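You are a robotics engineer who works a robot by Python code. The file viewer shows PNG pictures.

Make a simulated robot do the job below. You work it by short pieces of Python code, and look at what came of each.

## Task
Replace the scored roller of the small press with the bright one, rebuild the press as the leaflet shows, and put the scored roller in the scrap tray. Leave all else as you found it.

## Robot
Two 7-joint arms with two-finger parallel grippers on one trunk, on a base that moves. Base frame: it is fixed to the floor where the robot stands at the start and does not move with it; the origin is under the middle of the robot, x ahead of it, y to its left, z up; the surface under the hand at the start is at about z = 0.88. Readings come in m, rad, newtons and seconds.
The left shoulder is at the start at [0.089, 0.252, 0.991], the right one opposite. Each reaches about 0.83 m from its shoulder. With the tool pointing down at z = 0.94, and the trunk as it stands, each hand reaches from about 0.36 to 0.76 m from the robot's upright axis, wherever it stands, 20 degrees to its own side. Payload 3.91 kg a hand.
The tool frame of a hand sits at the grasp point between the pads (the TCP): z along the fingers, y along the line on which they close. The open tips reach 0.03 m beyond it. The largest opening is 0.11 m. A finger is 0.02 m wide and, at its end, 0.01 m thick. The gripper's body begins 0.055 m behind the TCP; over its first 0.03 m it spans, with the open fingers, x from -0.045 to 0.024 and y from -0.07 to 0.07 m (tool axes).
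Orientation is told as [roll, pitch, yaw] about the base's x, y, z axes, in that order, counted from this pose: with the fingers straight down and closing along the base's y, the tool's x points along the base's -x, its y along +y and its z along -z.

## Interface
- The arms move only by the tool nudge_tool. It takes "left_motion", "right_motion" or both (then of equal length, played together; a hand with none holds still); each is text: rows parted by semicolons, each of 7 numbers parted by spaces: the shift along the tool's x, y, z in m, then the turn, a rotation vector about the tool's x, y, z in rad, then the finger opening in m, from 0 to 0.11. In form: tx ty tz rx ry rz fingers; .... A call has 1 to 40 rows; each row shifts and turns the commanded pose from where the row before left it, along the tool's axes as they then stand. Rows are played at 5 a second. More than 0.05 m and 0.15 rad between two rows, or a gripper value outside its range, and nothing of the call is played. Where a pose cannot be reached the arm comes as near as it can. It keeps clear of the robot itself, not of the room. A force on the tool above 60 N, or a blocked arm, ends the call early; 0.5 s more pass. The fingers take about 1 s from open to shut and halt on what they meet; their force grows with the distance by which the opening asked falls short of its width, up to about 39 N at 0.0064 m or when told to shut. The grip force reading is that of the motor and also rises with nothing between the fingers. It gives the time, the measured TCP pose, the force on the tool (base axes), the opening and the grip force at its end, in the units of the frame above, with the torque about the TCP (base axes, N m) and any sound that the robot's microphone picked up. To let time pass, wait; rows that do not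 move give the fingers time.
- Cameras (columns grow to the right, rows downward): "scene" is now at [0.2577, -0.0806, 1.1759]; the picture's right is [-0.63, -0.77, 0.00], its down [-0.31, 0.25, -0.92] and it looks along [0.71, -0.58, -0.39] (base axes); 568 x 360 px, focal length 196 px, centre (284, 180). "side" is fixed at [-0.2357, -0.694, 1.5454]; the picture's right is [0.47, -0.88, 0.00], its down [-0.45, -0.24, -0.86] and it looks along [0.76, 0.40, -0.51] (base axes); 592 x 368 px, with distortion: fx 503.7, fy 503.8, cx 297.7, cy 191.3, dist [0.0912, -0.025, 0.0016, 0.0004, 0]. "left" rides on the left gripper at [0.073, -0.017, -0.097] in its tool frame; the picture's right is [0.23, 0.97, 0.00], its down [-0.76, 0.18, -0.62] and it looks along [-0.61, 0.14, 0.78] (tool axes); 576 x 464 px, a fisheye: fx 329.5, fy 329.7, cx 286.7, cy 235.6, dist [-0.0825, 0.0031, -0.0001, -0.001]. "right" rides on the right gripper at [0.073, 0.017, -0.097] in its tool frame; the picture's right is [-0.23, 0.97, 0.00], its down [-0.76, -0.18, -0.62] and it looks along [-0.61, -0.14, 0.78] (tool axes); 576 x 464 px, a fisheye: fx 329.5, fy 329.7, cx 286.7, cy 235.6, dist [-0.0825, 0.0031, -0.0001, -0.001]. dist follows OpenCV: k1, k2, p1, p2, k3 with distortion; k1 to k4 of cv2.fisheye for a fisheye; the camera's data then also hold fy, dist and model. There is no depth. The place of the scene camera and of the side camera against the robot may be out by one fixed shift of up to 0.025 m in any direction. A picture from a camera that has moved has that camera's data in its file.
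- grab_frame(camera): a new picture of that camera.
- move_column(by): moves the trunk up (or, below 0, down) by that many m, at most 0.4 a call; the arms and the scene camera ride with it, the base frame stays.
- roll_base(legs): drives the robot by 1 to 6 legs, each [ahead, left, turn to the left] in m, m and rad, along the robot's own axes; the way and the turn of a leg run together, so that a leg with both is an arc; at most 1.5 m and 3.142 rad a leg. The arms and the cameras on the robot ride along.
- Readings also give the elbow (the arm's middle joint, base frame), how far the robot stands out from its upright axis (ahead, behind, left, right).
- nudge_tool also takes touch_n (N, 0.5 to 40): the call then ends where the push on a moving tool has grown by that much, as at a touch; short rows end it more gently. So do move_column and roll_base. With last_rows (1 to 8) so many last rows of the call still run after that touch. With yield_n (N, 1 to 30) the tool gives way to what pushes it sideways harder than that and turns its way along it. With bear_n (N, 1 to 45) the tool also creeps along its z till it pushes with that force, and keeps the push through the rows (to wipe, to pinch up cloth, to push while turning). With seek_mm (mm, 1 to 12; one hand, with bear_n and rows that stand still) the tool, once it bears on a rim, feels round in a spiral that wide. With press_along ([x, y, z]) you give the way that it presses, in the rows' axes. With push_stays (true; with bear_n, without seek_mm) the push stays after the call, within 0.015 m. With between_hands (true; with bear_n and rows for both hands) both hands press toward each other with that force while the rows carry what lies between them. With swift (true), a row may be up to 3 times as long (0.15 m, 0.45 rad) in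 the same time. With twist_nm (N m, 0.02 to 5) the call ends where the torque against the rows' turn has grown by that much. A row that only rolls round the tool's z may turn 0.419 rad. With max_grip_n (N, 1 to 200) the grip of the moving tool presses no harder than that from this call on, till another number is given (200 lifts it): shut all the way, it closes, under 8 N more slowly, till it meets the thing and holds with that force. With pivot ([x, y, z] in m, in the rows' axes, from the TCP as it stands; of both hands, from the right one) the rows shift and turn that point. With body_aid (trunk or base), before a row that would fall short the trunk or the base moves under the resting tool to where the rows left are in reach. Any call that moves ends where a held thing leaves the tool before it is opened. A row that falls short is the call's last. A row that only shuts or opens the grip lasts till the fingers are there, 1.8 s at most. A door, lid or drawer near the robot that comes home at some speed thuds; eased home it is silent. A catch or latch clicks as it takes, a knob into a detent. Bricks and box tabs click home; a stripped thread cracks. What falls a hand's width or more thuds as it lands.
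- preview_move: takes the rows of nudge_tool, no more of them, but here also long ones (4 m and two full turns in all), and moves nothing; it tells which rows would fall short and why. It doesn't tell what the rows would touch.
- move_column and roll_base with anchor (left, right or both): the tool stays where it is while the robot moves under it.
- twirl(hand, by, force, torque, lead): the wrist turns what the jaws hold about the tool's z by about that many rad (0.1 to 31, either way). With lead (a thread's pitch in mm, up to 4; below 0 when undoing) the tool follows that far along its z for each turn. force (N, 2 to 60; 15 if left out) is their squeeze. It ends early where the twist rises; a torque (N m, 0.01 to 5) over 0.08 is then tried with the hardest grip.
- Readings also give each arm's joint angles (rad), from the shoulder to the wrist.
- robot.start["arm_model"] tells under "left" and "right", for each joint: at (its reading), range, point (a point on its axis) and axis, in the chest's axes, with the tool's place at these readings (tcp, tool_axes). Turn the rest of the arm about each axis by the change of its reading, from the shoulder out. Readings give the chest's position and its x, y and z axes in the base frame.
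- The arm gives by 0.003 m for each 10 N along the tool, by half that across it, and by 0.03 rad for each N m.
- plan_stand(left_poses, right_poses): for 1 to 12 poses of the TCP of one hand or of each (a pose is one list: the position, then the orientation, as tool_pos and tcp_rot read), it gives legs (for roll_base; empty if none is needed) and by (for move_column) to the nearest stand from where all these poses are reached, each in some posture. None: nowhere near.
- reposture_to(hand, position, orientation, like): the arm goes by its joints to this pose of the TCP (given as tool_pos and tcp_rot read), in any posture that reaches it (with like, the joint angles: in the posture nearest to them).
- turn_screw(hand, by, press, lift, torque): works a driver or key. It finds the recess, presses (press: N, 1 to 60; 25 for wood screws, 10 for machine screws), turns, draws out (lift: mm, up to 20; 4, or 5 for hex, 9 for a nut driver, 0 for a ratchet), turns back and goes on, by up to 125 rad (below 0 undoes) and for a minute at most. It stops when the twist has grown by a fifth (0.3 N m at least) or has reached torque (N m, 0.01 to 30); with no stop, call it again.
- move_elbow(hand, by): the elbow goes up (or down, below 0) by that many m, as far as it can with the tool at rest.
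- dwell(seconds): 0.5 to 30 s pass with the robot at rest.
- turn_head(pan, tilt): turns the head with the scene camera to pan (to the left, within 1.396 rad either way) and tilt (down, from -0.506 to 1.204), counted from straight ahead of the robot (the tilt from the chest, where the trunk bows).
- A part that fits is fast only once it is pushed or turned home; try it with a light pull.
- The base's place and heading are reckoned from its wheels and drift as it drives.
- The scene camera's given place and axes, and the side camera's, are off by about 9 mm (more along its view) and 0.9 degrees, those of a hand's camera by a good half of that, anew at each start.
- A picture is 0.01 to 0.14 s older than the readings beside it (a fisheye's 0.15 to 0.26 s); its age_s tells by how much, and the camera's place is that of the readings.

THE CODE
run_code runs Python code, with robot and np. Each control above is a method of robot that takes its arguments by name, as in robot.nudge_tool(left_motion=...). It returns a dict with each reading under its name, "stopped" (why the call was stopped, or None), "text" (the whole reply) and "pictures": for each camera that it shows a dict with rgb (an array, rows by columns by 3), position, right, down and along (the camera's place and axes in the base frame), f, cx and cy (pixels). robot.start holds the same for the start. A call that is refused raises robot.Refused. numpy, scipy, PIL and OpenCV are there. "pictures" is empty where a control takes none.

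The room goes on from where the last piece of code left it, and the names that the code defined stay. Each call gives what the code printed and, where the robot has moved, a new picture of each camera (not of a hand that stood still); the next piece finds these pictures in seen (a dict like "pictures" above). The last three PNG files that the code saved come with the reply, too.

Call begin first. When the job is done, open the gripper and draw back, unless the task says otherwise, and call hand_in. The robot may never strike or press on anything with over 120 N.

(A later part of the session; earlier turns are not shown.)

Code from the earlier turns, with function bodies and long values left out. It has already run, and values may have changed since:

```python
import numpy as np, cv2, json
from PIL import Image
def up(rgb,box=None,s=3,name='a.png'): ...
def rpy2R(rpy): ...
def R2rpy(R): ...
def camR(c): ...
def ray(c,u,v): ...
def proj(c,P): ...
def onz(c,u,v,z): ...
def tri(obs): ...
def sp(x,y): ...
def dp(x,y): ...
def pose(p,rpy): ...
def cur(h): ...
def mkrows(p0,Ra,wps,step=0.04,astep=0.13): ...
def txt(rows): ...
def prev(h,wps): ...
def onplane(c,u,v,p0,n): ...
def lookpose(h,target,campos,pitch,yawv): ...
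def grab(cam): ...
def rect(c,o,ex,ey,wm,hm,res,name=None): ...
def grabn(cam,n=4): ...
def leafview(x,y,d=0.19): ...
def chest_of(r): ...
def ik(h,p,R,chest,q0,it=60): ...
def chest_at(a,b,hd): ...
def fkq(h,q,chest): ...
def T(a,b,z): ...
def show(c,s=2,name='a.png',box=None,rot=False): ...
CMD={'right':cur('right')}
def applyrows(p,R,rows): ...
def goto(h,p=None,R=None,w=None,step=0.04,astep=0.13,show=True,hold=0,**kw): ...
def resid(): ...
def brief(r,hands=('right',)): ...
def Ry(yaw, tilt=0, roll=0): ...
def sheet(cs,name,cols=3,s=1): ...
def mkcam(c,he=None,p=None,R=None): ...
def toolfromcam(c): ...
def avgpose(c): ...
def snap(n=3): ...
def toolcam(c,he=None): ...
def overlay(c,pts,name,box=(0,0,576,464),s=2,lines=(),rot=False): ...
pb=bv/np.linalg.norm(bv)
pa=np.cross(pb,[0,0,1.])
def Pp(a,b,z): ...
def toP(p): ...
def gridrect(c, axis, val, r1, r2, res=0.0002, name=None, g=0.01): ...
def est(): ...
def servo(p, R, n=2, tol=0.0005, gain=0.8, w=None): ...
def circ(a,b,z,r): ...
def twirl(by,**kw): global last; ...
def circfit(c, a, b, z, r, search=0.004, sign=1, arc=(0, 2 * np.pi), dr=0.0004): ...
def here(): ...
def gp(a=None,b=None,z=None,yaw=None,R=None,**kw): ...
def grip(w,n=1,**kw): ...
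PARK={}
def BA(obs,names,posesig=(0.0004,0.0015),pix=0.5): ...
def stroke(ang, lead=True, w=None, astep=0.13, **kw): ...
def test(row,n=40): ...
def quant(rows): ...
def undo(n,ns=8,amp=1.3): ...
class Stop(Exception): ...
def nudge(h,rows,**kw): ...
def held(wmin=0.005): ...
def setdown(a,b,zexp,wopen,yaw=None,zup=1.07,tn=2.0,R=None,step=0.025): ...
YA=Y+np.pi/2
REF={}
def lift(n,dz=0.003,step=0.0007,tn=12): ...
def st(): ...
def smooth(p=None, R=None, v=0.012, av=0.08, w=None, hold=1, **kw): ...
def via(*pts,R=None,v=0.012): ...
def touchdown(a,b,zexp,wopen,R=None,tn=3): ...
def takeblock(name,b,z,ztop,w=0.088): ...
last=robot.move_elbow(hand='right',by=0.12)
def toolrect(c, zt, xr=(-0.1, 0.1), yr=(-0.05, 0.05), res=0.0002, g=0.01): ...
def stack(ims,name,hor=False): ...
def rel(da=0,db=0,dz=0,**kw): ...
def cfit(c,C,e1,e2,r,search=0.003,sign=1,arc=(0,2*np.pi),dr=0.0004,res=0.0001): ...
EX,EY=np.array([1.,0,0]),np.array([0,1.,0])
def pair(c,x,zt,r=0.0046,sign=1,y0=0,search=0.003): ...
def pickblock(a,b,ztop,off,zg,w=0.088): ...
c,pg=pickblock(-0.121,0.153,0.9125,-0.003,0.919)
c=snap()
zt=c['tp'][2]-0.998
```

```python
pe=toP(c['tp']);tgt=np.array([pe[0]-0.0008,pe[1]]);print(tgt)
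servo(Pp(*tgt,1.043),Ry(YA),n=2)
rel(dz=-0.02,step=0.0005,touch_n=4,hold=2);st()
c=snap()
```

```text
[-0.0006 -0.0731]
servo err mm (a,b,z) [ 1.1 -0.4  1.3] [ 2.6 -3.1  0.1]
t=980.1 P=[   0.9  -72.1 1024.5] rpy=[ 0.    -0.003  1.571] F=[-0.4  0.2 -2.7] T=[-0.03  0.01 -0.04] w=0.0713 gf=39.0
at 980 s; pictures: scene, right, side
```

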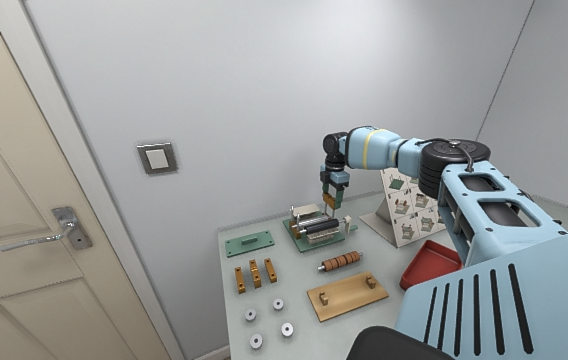

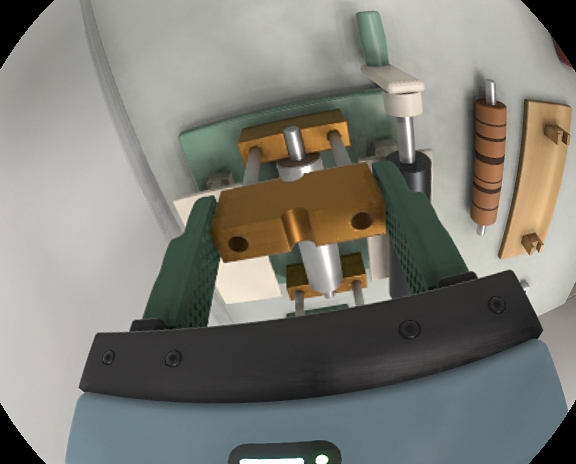

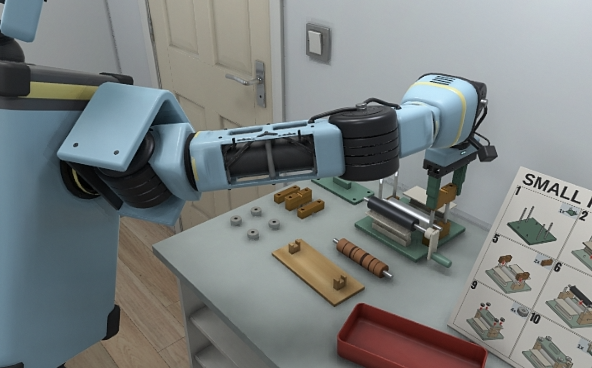

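```python
def slide(zseat,tn=7):
    while True:
        z=here()[2];dz=max(-0.015,zseat-0.005-z)
        rel(dz=dz,step=0.001 if z-zseat>0.02 else 0.0006,touch_n=tn,hold=2);st()
        if last['stopped'] or dz>-0.0149:break
    return toP(est()[0])
pe=slide(0.9635);print(pe)
if pe[2]<0.966:
    rel(dz=-0.002,step=0.0005,hold=3);st();c=snap()
```

```text
t=981.6 P=[   0.4  -71.7 1024.2] rpy=[-0.003 -0.001  1.571] F=[-0.6 -0.9  0.8] T=[-0.02 -0.08  0.01] w=0.0713 gf=38.3 stopped in row 5 (righ..touch
[ 0.0002 -0.0718  1.0239]
at 982 s; pictures: scene, side
```

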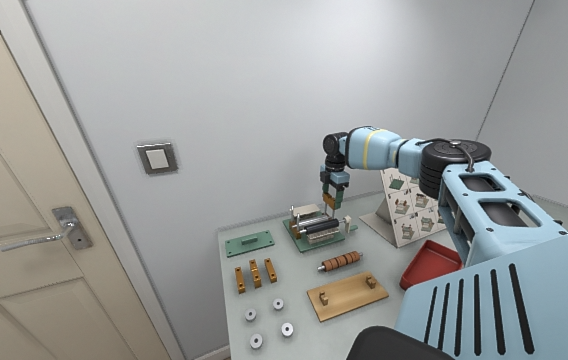

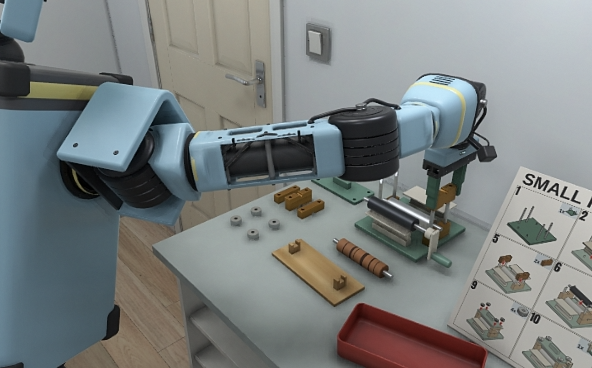

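```python
rel(da=-0.0005,db=-0.0012,dz=-0.001,step=0.0003,hold=3);st();print(toP(est()[0]))
rel(dz=-0.004,step=0.0005,touch_n=5,hold=2);st();print(toP(est()[0]))
```

```text
t=983.5 P=[  -0.6  -74.  1022.6] rpy=[-0.001 -0.003  1.571] F=[-0.1  0.7 -3.1] T=[-0.01 -0.01 -0.03] w=0.0713 gf=38.7
[-0.0009 -0.0743  1.0233]
t=985.7 P=[   0.5  -72.7 1018.8] rpy=[ 0.    -0.003  1.571] F=[-0.6  0.2 -3.1] T=[0.   0.02 0.  ] w=0.0713 gf=39.5
[-0.0001 -0.0736  1.0183]
at 986 s; pictures: scene, right, side
```

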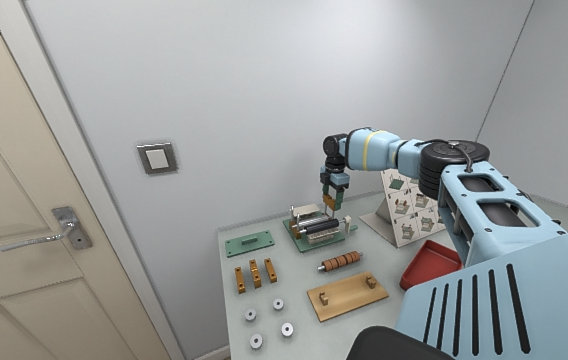

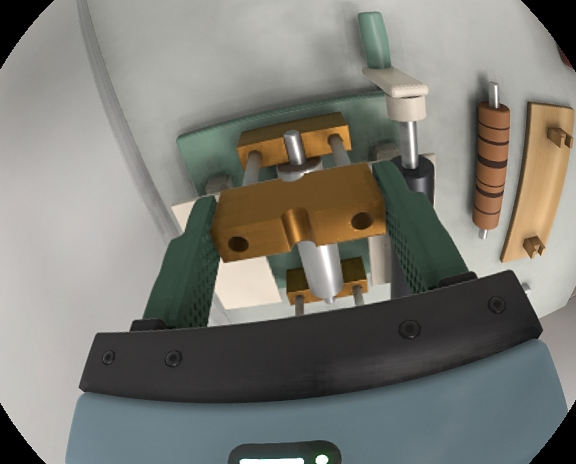

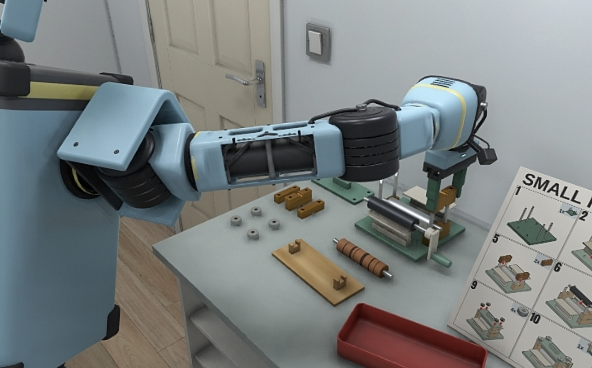

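```python
pe=slide(0.9635);print(pe)
if pe[2]<0.966:
    rel(dz=-0.002,step=0.0005,hold=3);st();c=snap()
    stack([Image.fromarray(k['rgb']).crop((130,40,450,300)).resize((640,520),Image.BICUBIC) for k in (REF['midR_seat'],c)],'a.png',True)
```

```text
t=989.3 P=[   0.5  -74.1 1003.2] rpy=[ 0.003 -0.005  1.569] F=[-0.3  0.4 -2.8] T=[ 0.01  0.02 -0.01] w=0.0713 gf=39.1
t=992.9 P=[ -0.7 -72.9 988.2] rpy=[ 0.003 -0.005  1.569] F=[ 0.1  0.5 -3. ] T=[ 0.04  0.01 -0.02] w=0.0713 gf=38.9
t=996.5 P=[ -1.6 -73.  973.2] rpy=[ 0.003 -0.005  1.569] F=[ 0.   0.2 -3.2] T=[ 0.03 -0.01  0.02] w=0.0713 gf=38.5
t=1001.4 P=[ -0.5 -73.7 965.5] rpy=[ 0.003 -0.005  1.569] F=[-0.5 -0.6 -2.4] T=[-0.01 -0.03 -0.02] w=0.0713 gf=39.1 stopped in row 22 (rig..touch
[-0.0007 -0.0736  0.9651]
t=1002.8 P=[ -0.7 -74.  965.5] rpy=[ 0.003 -0.005  1.569] F=[1.2 1.1 2.4] T=[ 0.02  0.14 -0.05] w=0.0713 gf=38.8
at 1003 s; pictures: scene, right, side, a.png
```

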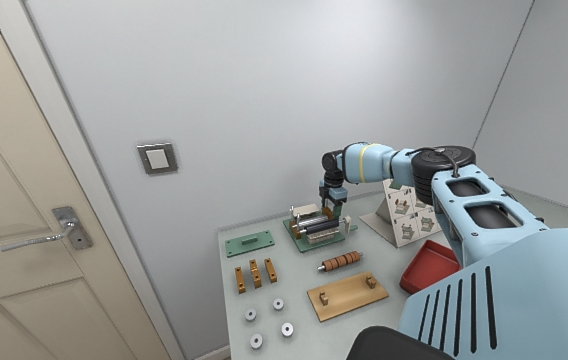

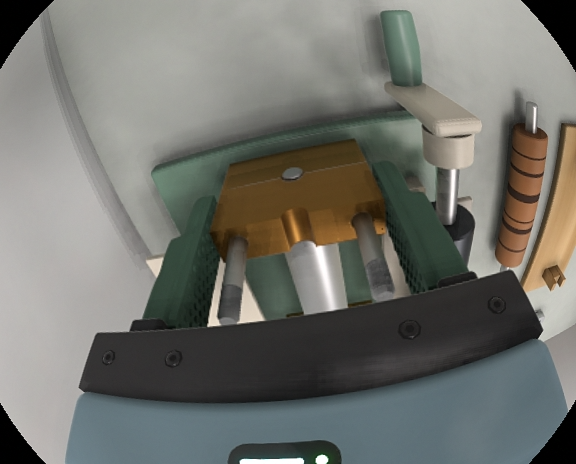

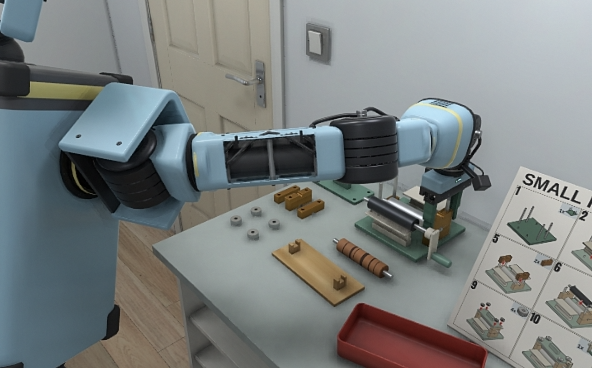

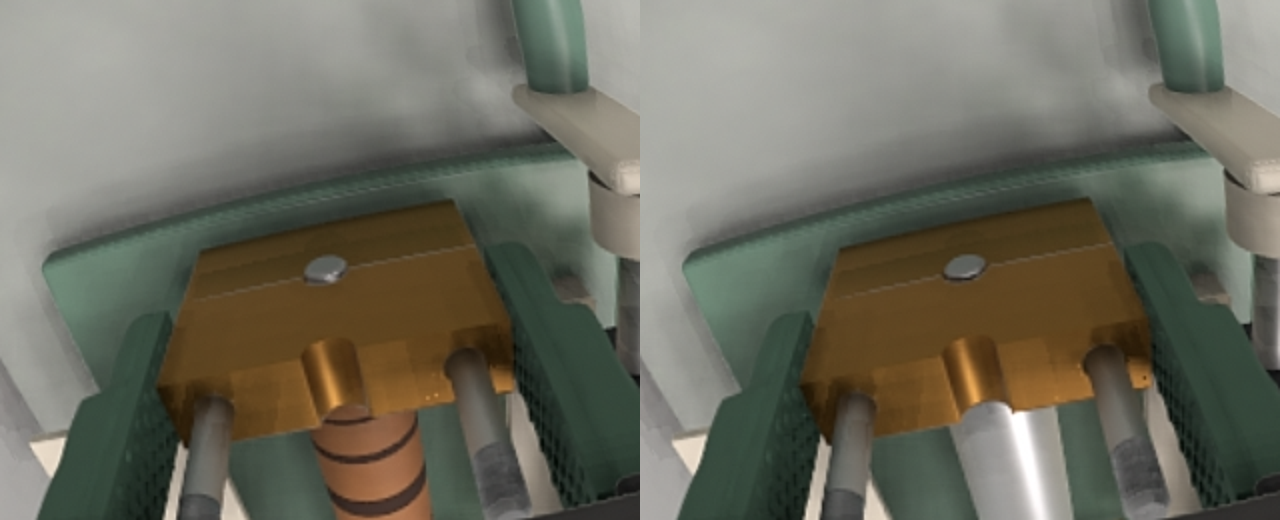

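```python
def release_up(w,z=1.05):
    grip(w);smooth(Pp(here()[0],here()[1],here()[2]+0.03),v=0.004,touch_n=5)
    if last['stopped']:st();raise Stop('touch on way up')
    smooth(Pp(here()[0],here()[1],z),v=0.012)
release_up(0.081)
c,pg=pickblock(-0.1196,0.245,0.9125,0.003,0.919)
H=pair(c,0.003,pg[0][2]-0.9125)
def hover(b,hx,hz,zh):
    servo(Pp(0,b+hx,zh),Ry(YA),n=2);c=snap()
    H=pair(c,hx,hz);zt=c['tp'][2]-0.998
    Sd=pair(c,hx,zt,r=0.0033,sign=0)
    toolrect(c,zt,(-0.03,0.03),(-0.045,0.045),0.0001).save('a.png')
    d=(Sd[0]+Sd[1])/2-(H[0]+H[1])/2;pe=toP(c['tp']);print('diff',d[:2]*1000,'pe',pe)
    return c,H,Sd
via((-0.12,0.24,0.975),(-0.1,0.16,1.03),(-0.04,0.10,1.068),(0,0.073,1.068),R=Ry(YA))
c,H,Sd=hover(0.07,(H[0][0]+H[1][0])/2,pg[0][2]-0.9125,1.068)
```

```text
block at [-0.1203  0.2447  0.9125] 0.0018801069433957269 0.051340736813903796
servo err mm (a,b,z) [-0.5 -0.  -0.2] [-3.4  1.7  2.8]
t=1021.6 P=[-120.3  247.5  919. ] rpy=[-0.001  0.004  1.575] F=[-0.4 -0.1  0.3] T=[-0.   -0.04  0.  ] w=0.0715 gf=38.7
pair mid [2.44 0.02 6.37] sp 51.06 -> by scale [ 1.07 -0.22  8.27] yaw 0.0011 q [5.3 5.6]
servo err mm (a,b,z) [0.2 0.6 0.9] [ 3.1 -3.  -5.6]
pair mid [2.41 0.04 6.37] sp 51.08 -> by scale [ 1.07 -0.2   8.24] yaw 0.0014 q [5.8 5.3]
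pair mid [ 2.46  1.43 70.91] sp 51.04 -> by scale [ 1.06  1.21 74.06] yaw -0.0106 q [3.4 3.6]
diff [0.0201 1.4038] pe [0.0002 0.0723 1.0689]
at 1035 s; pictures: scene, right, side, a.png
```

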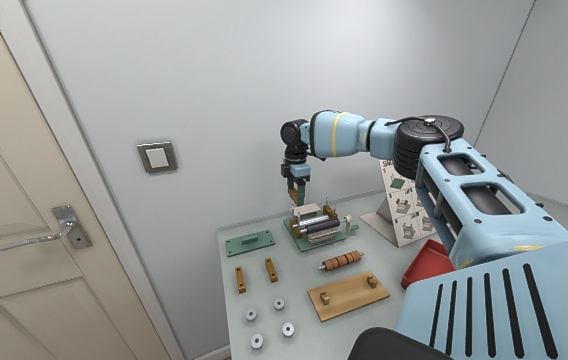

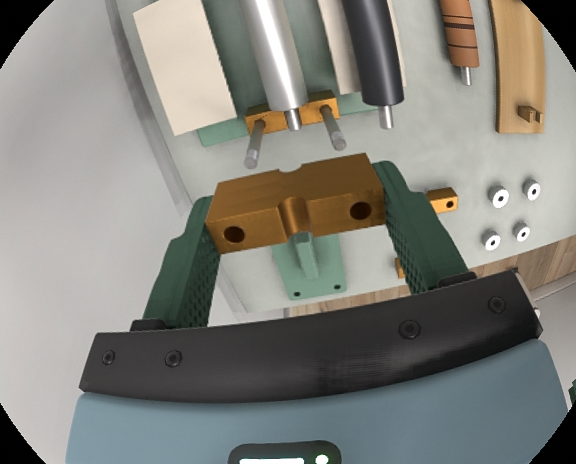

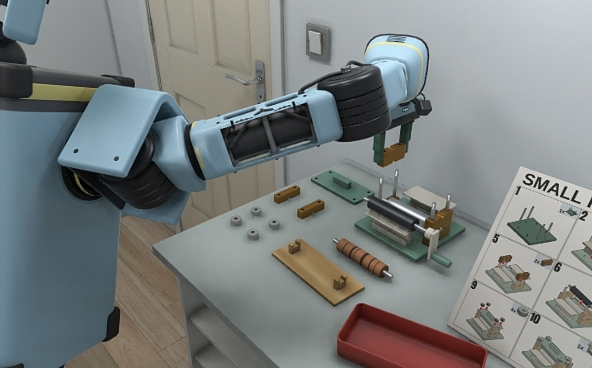

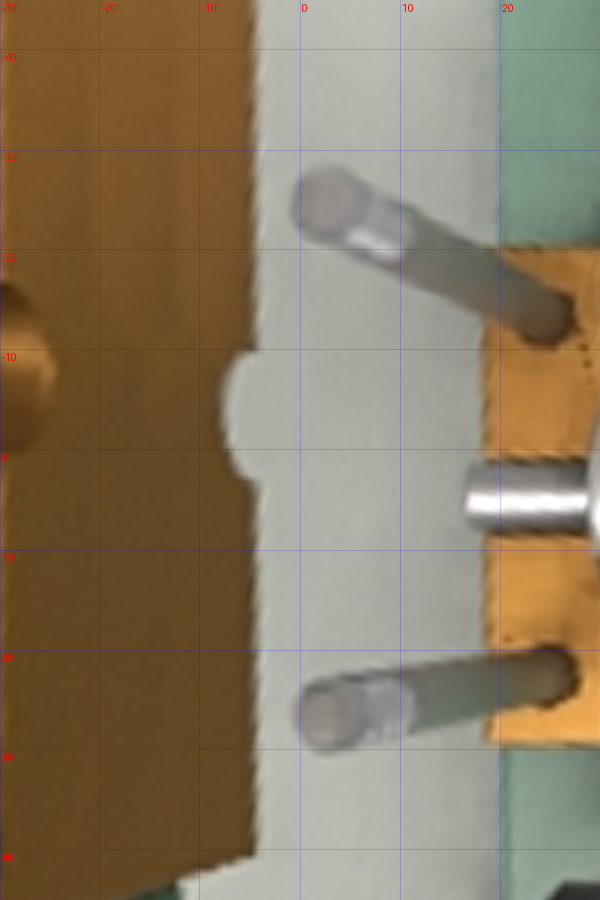

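```python
def insert(tgt,R,zstart,zseat,tn=5,maxtry=8):
    servo(Pp(*tgt,zstart),R,n=2)
    tries=0;zlast=None
    pat=[(0,0),(0.7,0),(-0.7,0),(0,0.8),(0,-0.8),(0.7,0.8),(-0.7,-0.8),(0.7,-0.8),(-0.7,0.8)]
    while True:
        z=here()[2];dz=max(-0.015,zseat-0.006-z)
        rel(dz=dz,step=0.0006,touch_n=tn,hold=2);st();held();pe=toP(est()[0])
        if last['stopped']:
            if pe[2]<zseat+0.0035: return pe
            if zlast is not None and zlast-pe[2]>0.002: tries=0
            zlast=pe[2]
            if tries>=maxtry: raise Stop('stuck')
            o=np.array(pat[tries])*0.001;tries+=1
            e=np.clip(np.array(tgt)+o-pe[:2],-0.0015,0.0015);print('  shift',np.round(e*1000,1))
            rel(da=e[0],db=e[1],dz=-0.0005,step=0.0003,hold=2)
        elif dz>-0.0149: return pe
pe=insert((-0.0008,0.0722),Ry(YA+0.004),1.044,0.9648);print(pe)
rel(dz=-0.002,step=0.0005,hold=3);st();c=snap()
stack([Image.fromarray(k['rgb']).crop((130,40,450,300)).resize((640,520),Image.BICUBIC) for k in (REF['midL_seat'],c)],'a.png',True)
```

```text
servo err mm (a,b,z) [0.4 0.2 0.1] [-3.9  5.3 -0.3]
t=1042.3 P=[   0.1   72.  1027.9] rpy=[0.003 0.005 1.575] F=[ 0.   0.3 -3.3] T=[-0.02  0.01 -0.01] w=0.0715 gf=38.8
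t=1047.9 P=[   0.3   71.3 1013.4] rpy=[0.003 0.005 1.575] F=[-0.8  0.2 -2.5] T=[-0.01  0.04  0.01] w=0.0715 gf=39.2
t=1053.5 P=[ -0.2  72.3 997.8] rpy=[0.003 0.005 1.575] F=[-0.6  0.4 -2.8] T=[-0.01 -0.03  0.03] w=0.0715 gf=38.7
t=1059.1 P=[ -1.1  72.1 983.1] rpy=[0.003 0.005 1.575] F=[-0.8 -0.4 -3.2] T=[-0.01  0.02 -0.03] w=0.0715 gf=38.8
t=1064.7 P=[  0.1  72.1 968.1] rpy=[0.003 0.005 1.575] F=[-0.5 -0.  -3. ] T=[-0.   -0.02  0.01] w=0.0715 gf=39.1
t=1067.3 P=[ -0.4  72.9 964.8] rpy=[0.    0.006 1.573] F=[-0.5  0.1 -2.3] T=[ 0.02 -0.01  0.03] w=0.0715 gf=38.9 stopped in row 10 (rig..touch
[-0.0008  0.0728  0.9643]
t=1068.7 P=[ -0.4  72.9 964.8] rpy=[0.    0.006 1.573] F=[ 0.2 -0.7  2.2] T=[-0.06  0.12  0.01] w=0.0715 gf=39.2
at 1069 s; pictures: scene, right, side, a.png
```

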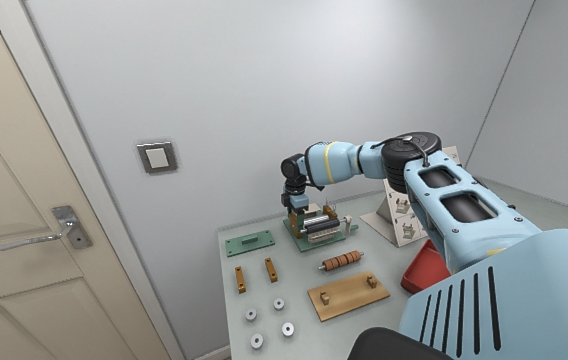

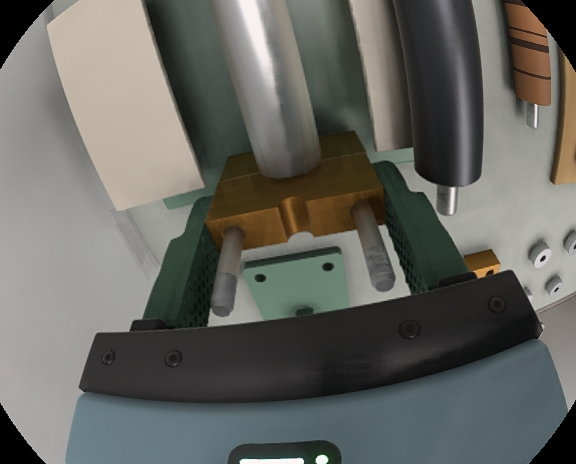

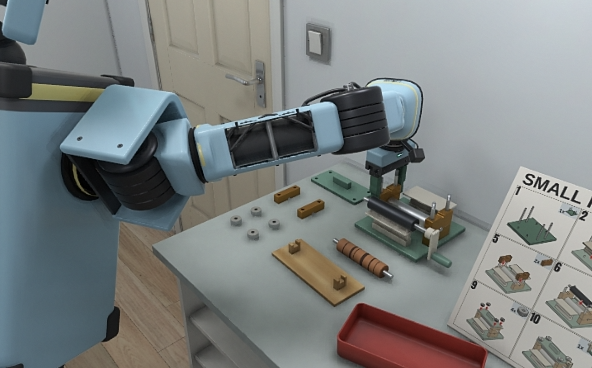

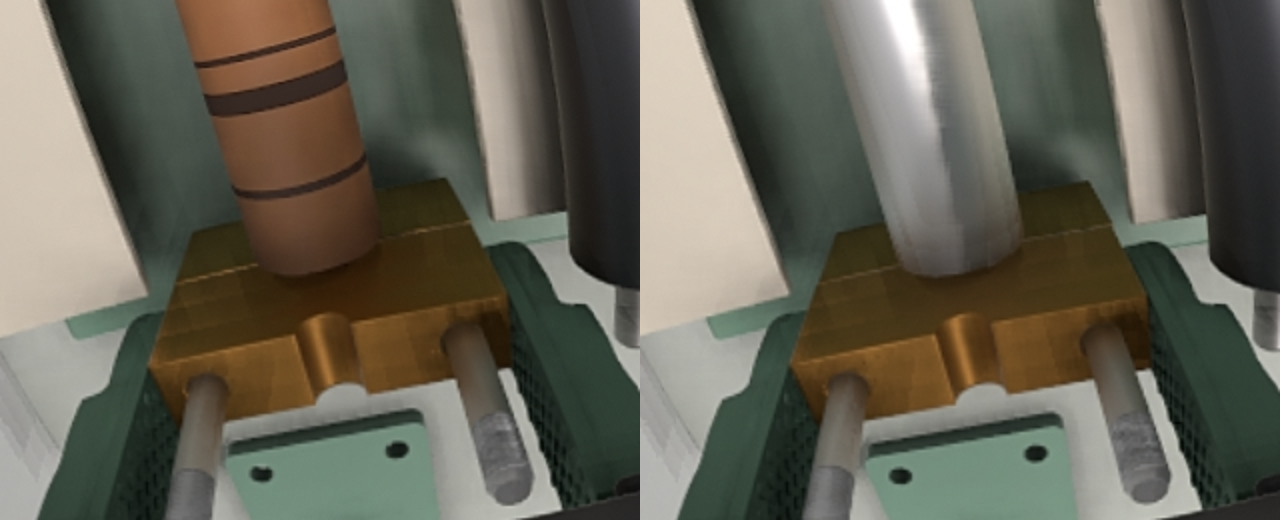

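```python
release_up(0.081)
pu=PARK['upper'][0];print(toP(pu));pu=Pp(toP(pu)[0],toP(pu)[1],0.970)
smooth(pu+[0,0,0.08],Ry(YA),v=0.02,w=0.046);servo(pu+[0,0,0.035],Ry(YA),n=1);c0_=snap()
goto('right',pu,step=0.002,touch_n=3,hold=1,show=False);st()
if last['stopped']:raise Stop('touch')
servo(pu,Ry(YA),n=1);grip(0.0,max_grip_n=200);st()
smooth(CMD['right'][0]+[0,0,0.015],v=0.003);st();held();c=snap()
stack([toolrect(k,0.017,(-0.09,0.1),(-0.03,0.03),0.00016) for k in (REF['upper_seat'],REF['upper_up'],c)],'a.png');print(toP(REF['upper_seat']['tp']))
```

```text
[-0.067  -0.0123  0.9694]
servo err mm (a,b,z) [ 0.2 -1.1  0.2] [-3.3  1.4  2.6]
t=1082.7 P=[-66.6 -12.9 969.6] rpy=[0.001 0.003 1.573] F=[-0.2 -0.1  0. ] T=[0.01 0.01 0.  ] w=0.0454 gf=0.0
servo err mm (a,b,z) [0.2 0.7 0.5] [-2.4  2.1  1.6]
t=1085.5 P=[-65.7 -11.7 969.9] rpy=[0.001 0.003 1.573] F=[-1.1  0.5  0.2] T=[ 0.04  0.05 -0.02] w=0.0291 gf=39.6
t=1087.7 P=[-66.3 -12.2 983.9] rpy=[0.001 0.003 1.573] F=[-0.9  0.2 -7.8] T=[-0.06  0.02  0.02] w=0.0291 gf=38.6
[ 0.0003 -0.0124  0.9734]
at 1088 s; pictures: scene, right, side, a.png
```

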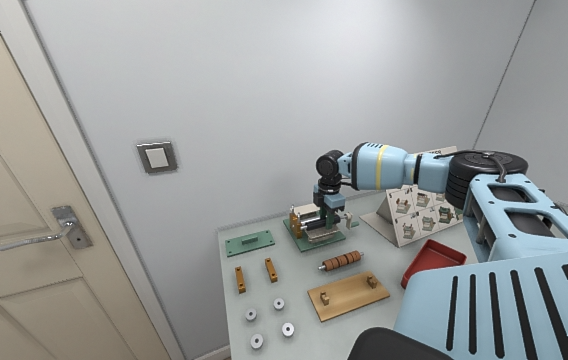

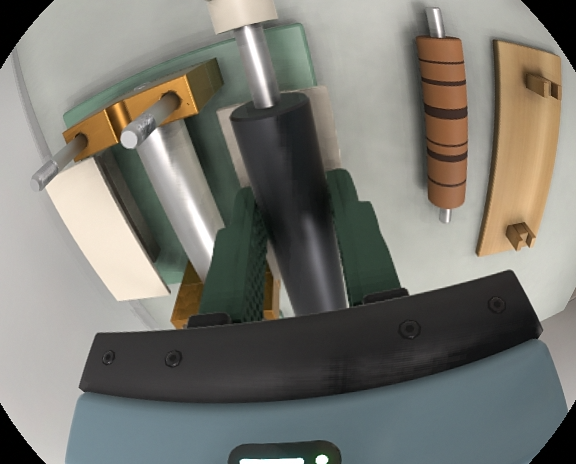

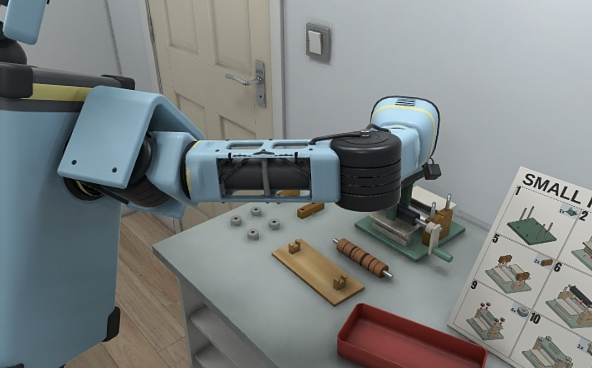

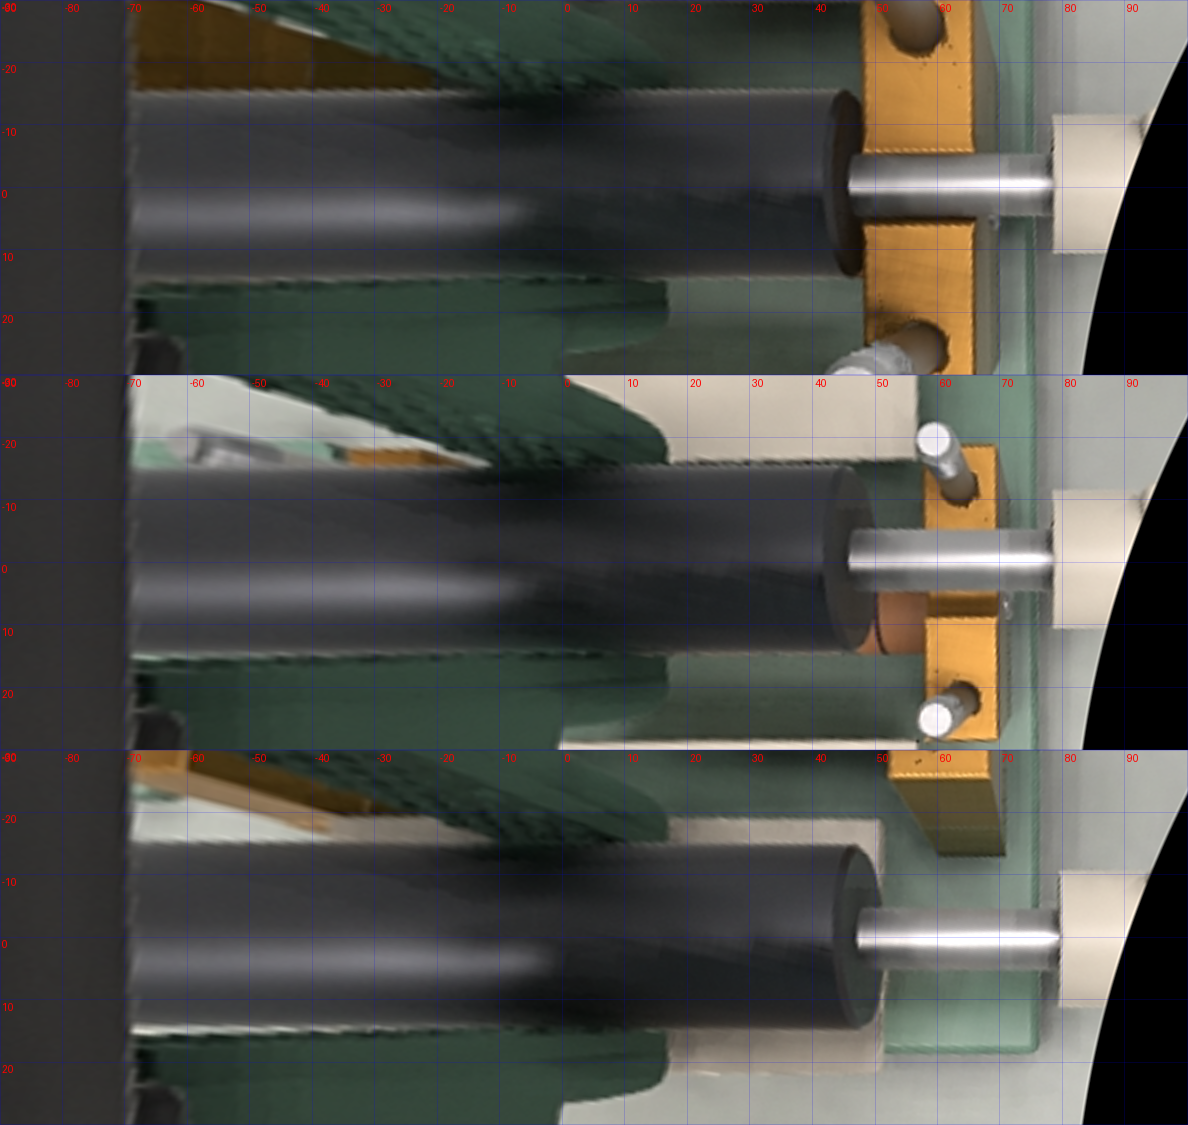

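```python
smooth(Pp(here()[0],here()[1],1.036),v=0.006,touch_n=6);held()
if last['stopped']:st();raise Stop('touch')
via((0,-0.0112,1.036),R=Ry(YA),v=0.008)
servo(Pp(0,-0.0112,1.03),Ry(YA),n=1)
smooth(Pp(0,-0.0112,0.992),v=0.003,touch_n=5);st()
if last['stopped']:raise Stop('touch')
servo(Pp(0,-0.0112,0.992),Ry(YA),n=2);c=snap()
zt=c['tp'][2]-0.9565
stack([toolrect(c,0.0175,(0,0.1),(-0.04,0.04),0.00016),toolrect(c,zt,(0,0.1),(-0.04,0.04),0.00016)],'a.png',True)
```

```text
servo err mm (a,b,z) [-0.  -1.   0.1] [ 2.4 -2.7 -6.9]
t=1098.4 P=[  0.9 -10.6 991.2] rpy=[-0.001 -0.001  1.563] F=[ 0.9 -0.2 -7. ] T=[ 0.01  0.02 -0.01] w=0.0291 gf=39.0
servo err mm (a,b,z) [0.6 0.2 0.4] [ 0.5 -1.3  2.1]
at 1101 s; pictures: scene, right, side, a.png
```

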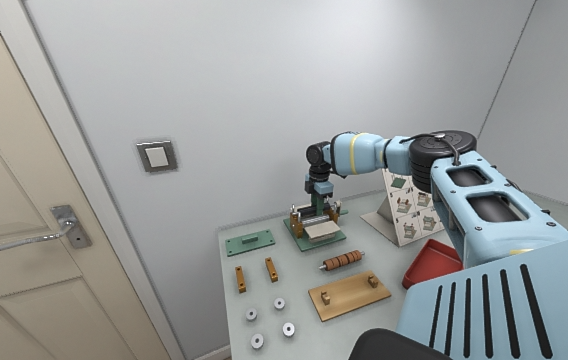

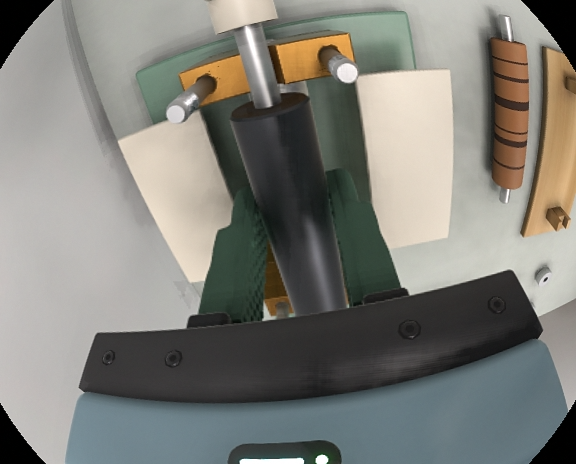

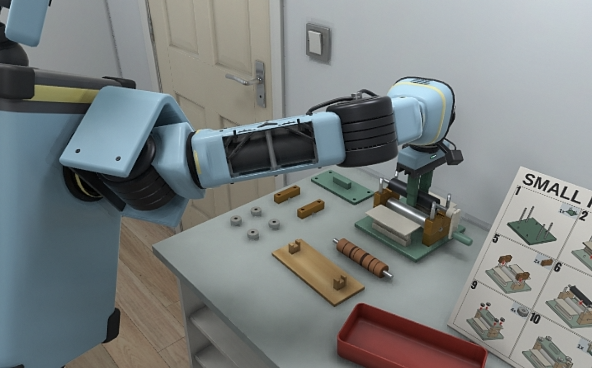

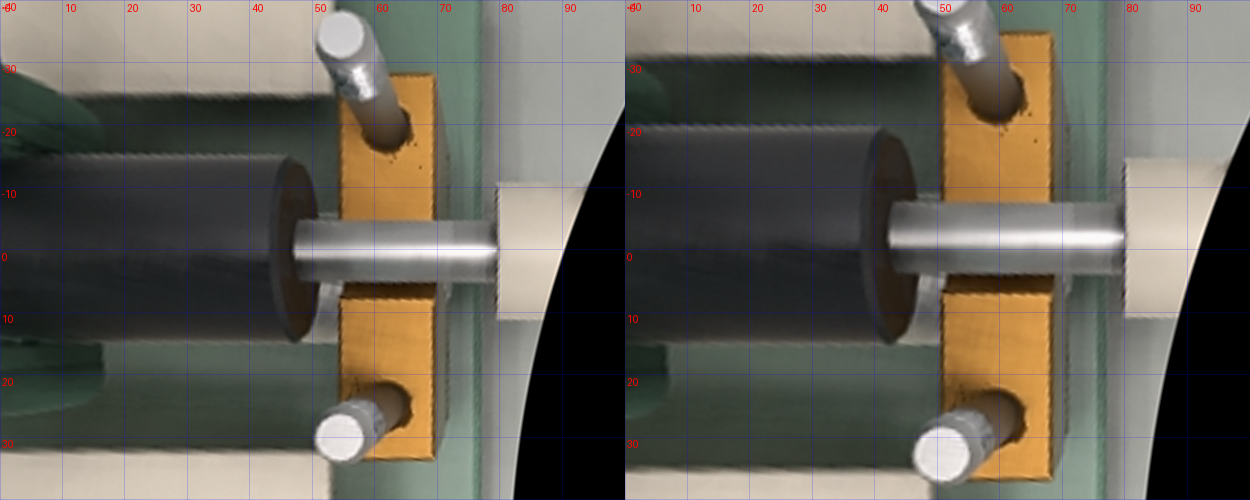

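```python
rel(-0.0009,-0.0011)
rel(dz=-0.023,step=0.0006,touch_n=6,hold=0);st();print(toP(est()[0]))
rel(dz=-0.0025,step=0.0005,hold=3);st()
c=snap()
stack([toolrect(k,0.017,(-0.09,0.1),(-0.04,0.04),0.00016) for k in (REF['upper_seat'],c)],'a.png')
```

```text
t=1108.9 P=[ -0.6 -12.1 974.9] rpy=[0.001 0.004 1.573] F=[ 0.1  0.4 -5. ] T=[-0.03 -0.    0.  ] w=0.0291 gf=39.3 stopped in row 36 (rig..touch
[-0.0019 -0.0124  0.9748]
t=1110.5 P=[ -0.3 -10.5 972.3] rpy=[0.003 0.002 1.574] F=[ 2.4 -1.2  0.1] T=[-0.12 -0.03 -0.02] w=0.0291 gf=38.9
at 1111 s; pictures: scene, right, side, a.png
```

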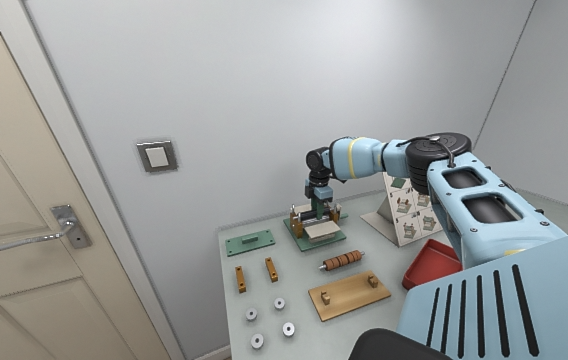

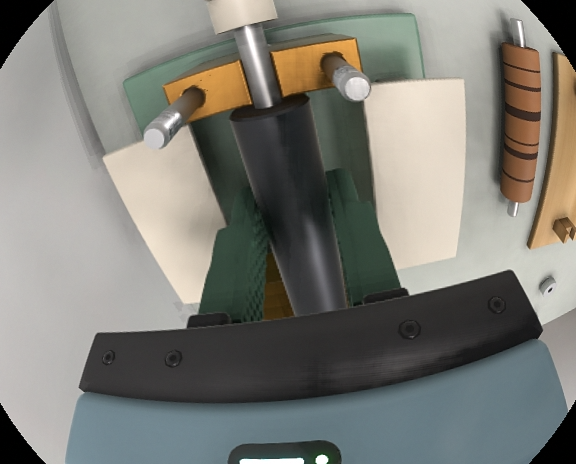

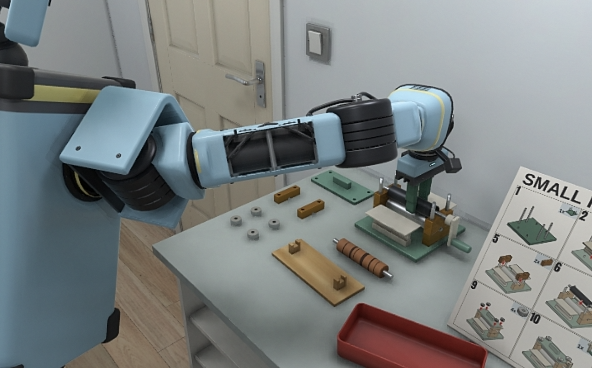

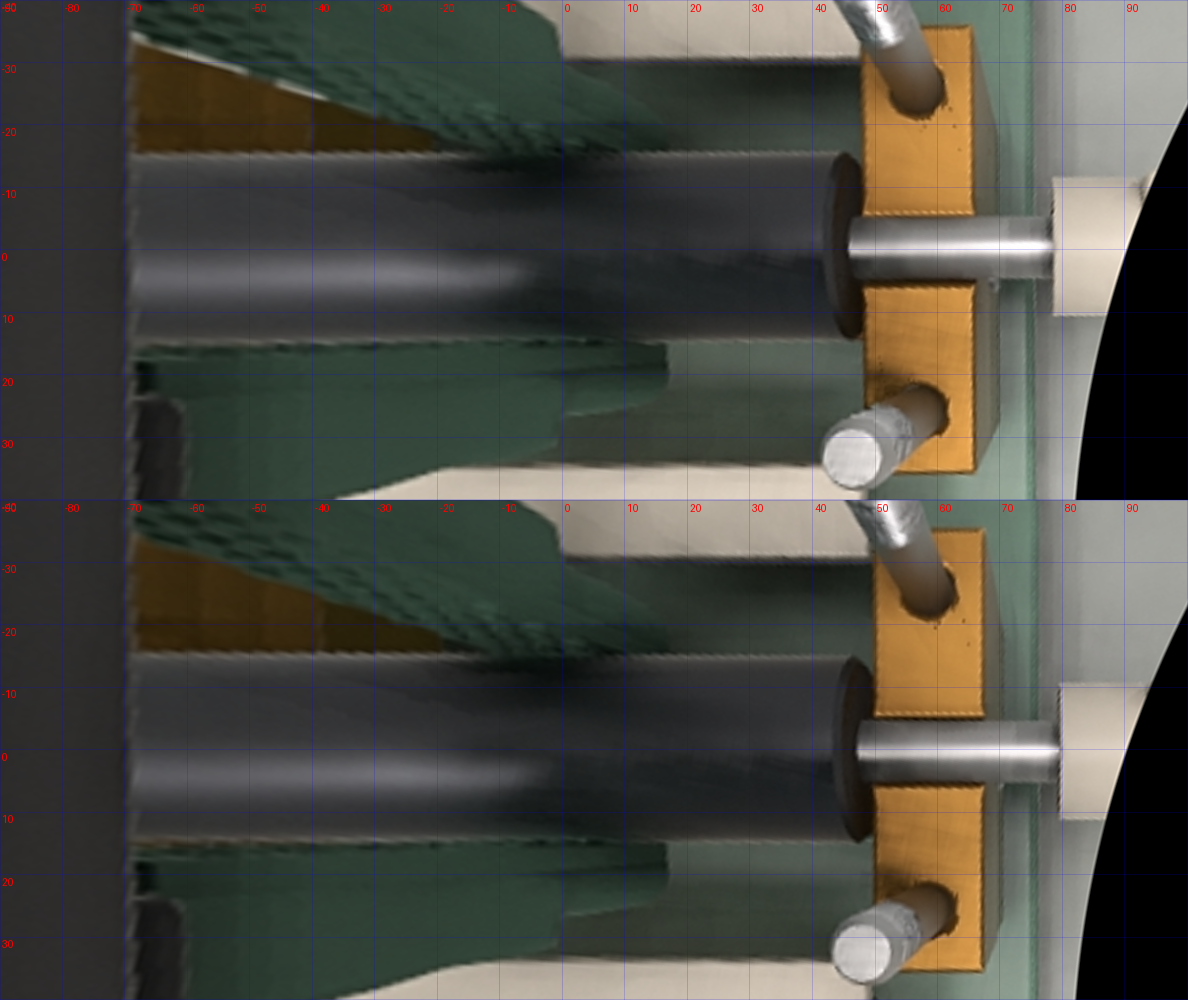

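```python
release_up(0.042,1.06);servo(Pp(0,-0.012,1.06),Ry(YA),n=1,w=0.05);c=snap()
stack([gridrect(k,'z',0.9565,(-0.12,0.1),(-0.045,0.045),res=0.0002) for k in (REF['upper_before'],c)],'b.png')
c,pg=pickblock(-0.119,0.2905,0.8995,0.0,0.9125)
H=pair(c,0.0,pg[0][2]-0.8995)
via((-0.15,0.24,0.96),(-0.15,-0.05,0.975),(-0.13,-0.07,1.058),(0,-0.07,1.06),R=Ry(YA))
c,H,Sd=hover(-0.07,(H[0][0]+H[1][0])/2,pg[0][2]-0.8995,1.06)
```

```text
servo err mm (a,b,z) [0.8 1.4 1.1] [ 1.5 -4.5  1.4]
block at [-0.1204  0.2884  0.8995] 0.0058518648015352 0.050864942903571464
servo err mm (a,b,z) [-1.6  0.7  0.4] [-0.1 -4.4  4.9]
t=1132.0 P=[-121.6  290.1  913.1] rpy=[0.005 0.004 1.58 ] F=[-0.   0.4 -0.1] T=[-0.01  0.07  0.01] w=0.0713 gf=38.4
pair mid [-0.44 -0.08 13.03] sp 51.49 -> by scale [-1.21 -0.22 14.13] yaw -0.0003 q [5.2 5.3]
servo err mm (a,b,z) [ 0.1 -0.4 -0.3] [-2.4  5.4  0.9]
pair mid [-0.48 -0.13 13.03] sp 51.61 -> by scale [-1.08 -0.24 13.87] yaw -0.0026 q [5.8 6.6]
pair mid [-0.2   0.69 61.66] sp 50.9 -> by scale [-1.87  0.42 65.1 ] yaw 0.0063 q [4.3 7.2]
diff [-0.2518  0.7415] pe [ 0.0001 -0.0712  1.0597]
at 1151 s; pictures: scene, right, side, b.png, a.png
```

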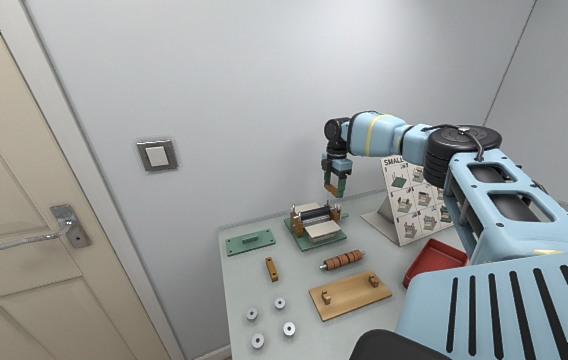

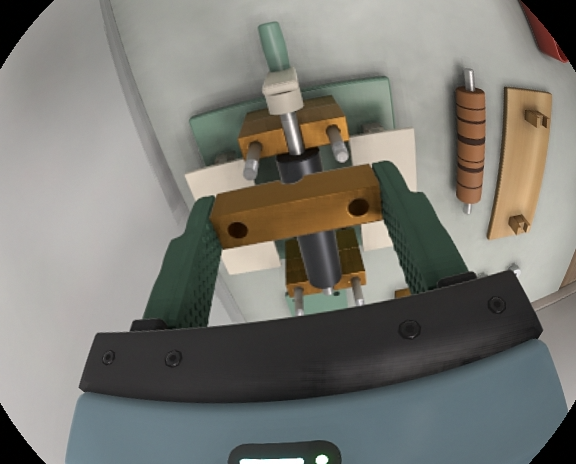

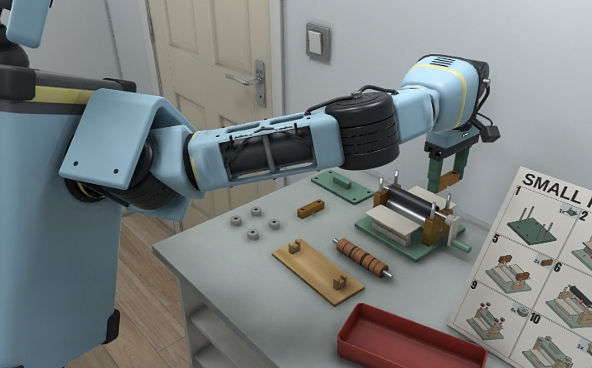

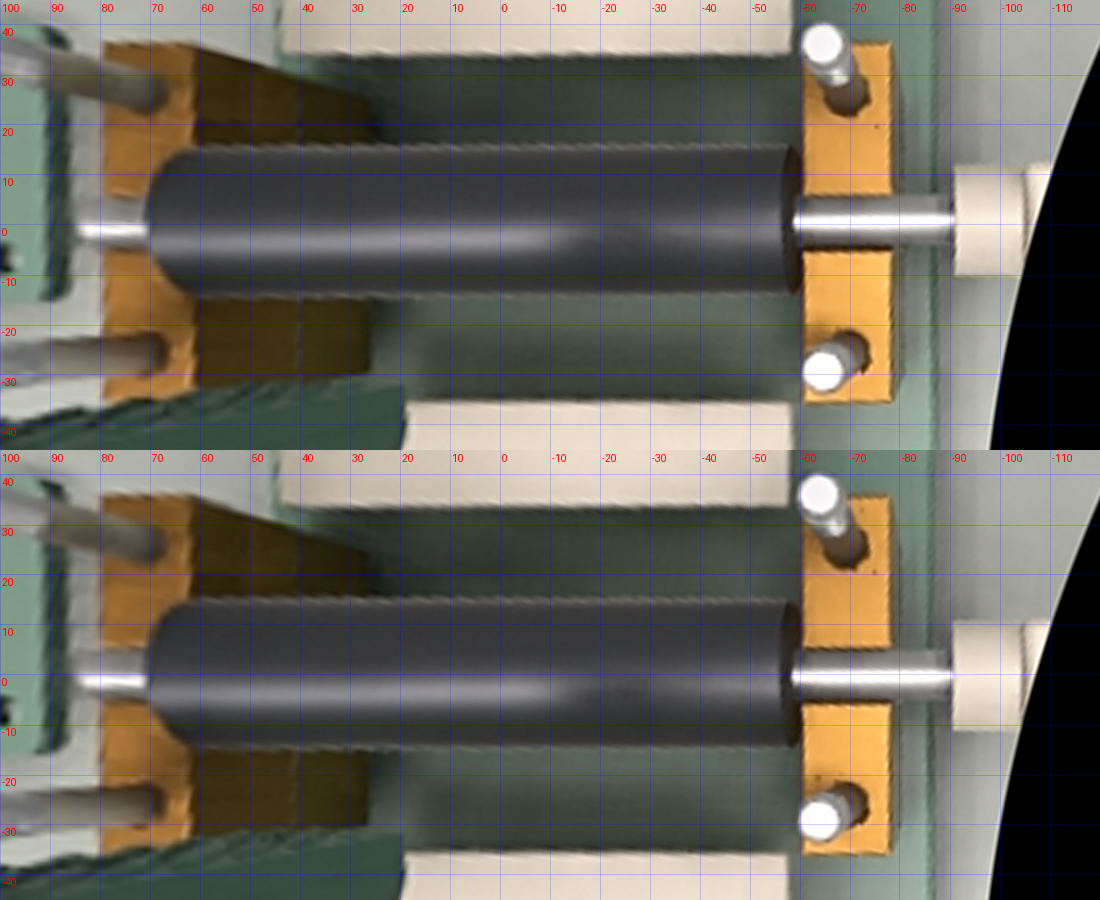

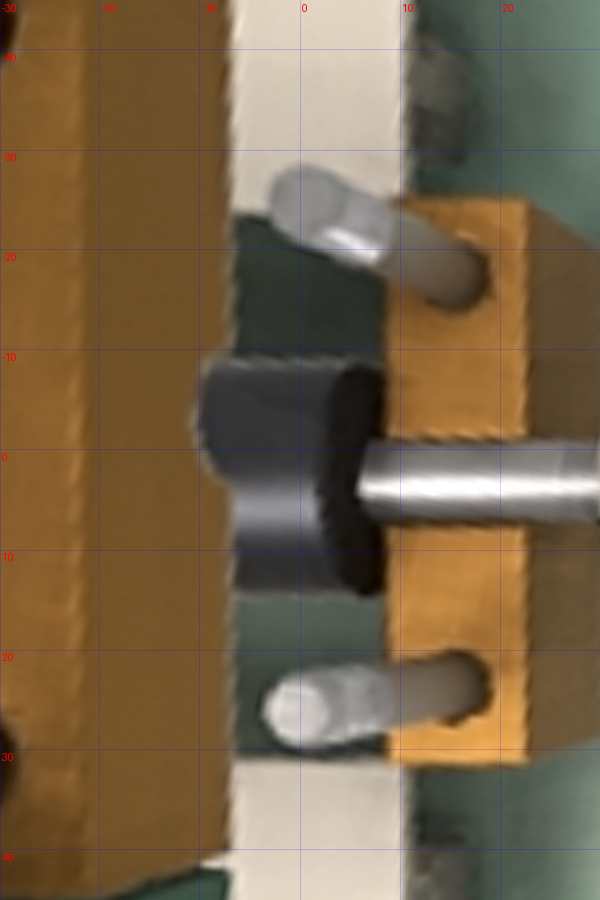

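```python
pe=insert((-0.0005,-0.0709),Ry(YA-0.002),1.037,0.9897);print(pe)
rel(dz=-0.002,step=0.0005,hold=3);st();c=snap()
stack([Image.fromarray(k['rgb']).crop((130,40,450,300)).resize((640,520),Image.BICUBIC) for k in (REF['topR_seat'],c)],'a.png',True)
```

```text
servo err mm (a,b,z) [ 0.5  0.5 -0.6] [-3.5 -2.2 -2.1]
t=1158.5 P=[  -1.3  -70.  1021.4] rpy=[-0.004  0.003  1.566] F=[ 0.4 -0.3 -1.9] T=[-0.03 -0.04  0.01] w=0.0713 gf=38.9
t=1164.1 P=[  -0.4  -70.5 1006.4] rpy=[-0.004  0.003  1.566] F=[-0.2 -0.  -2. ] T=[ 0.01 -0.01  0.03] w=0.0713 gf=39.1
t=1169.7 P=[  0.3 -70.7 991.3] rpy=[-0.002  0.003  1.566] F=[-0.6  0.2 -1.6] T=[ 0.04 -0.01  0.03] w=0.0713 gf=38.8
t=1171.2 P=[ -0.  -70.8 990.9] rpy=[-0.004  0.003  1.566] F=[-0.2  0.3 -1.5] T=[-0.01  0.02 -0.01] w=0.0713 gf=39.0 stopped in row 5 (righ..touch
[-0.0006 -0.0712  0.9908]
t=1172.6 P=[ -0.5 -71.2 990.9] rpy=[-0.002  0.003  1.568] F=[ 0.7 -0.3  2.7] T=[-0.03  0.1   0.  ] w=0.0713 gf=38.3
at 1173 s; pictures: scene, right, side, a.png
```

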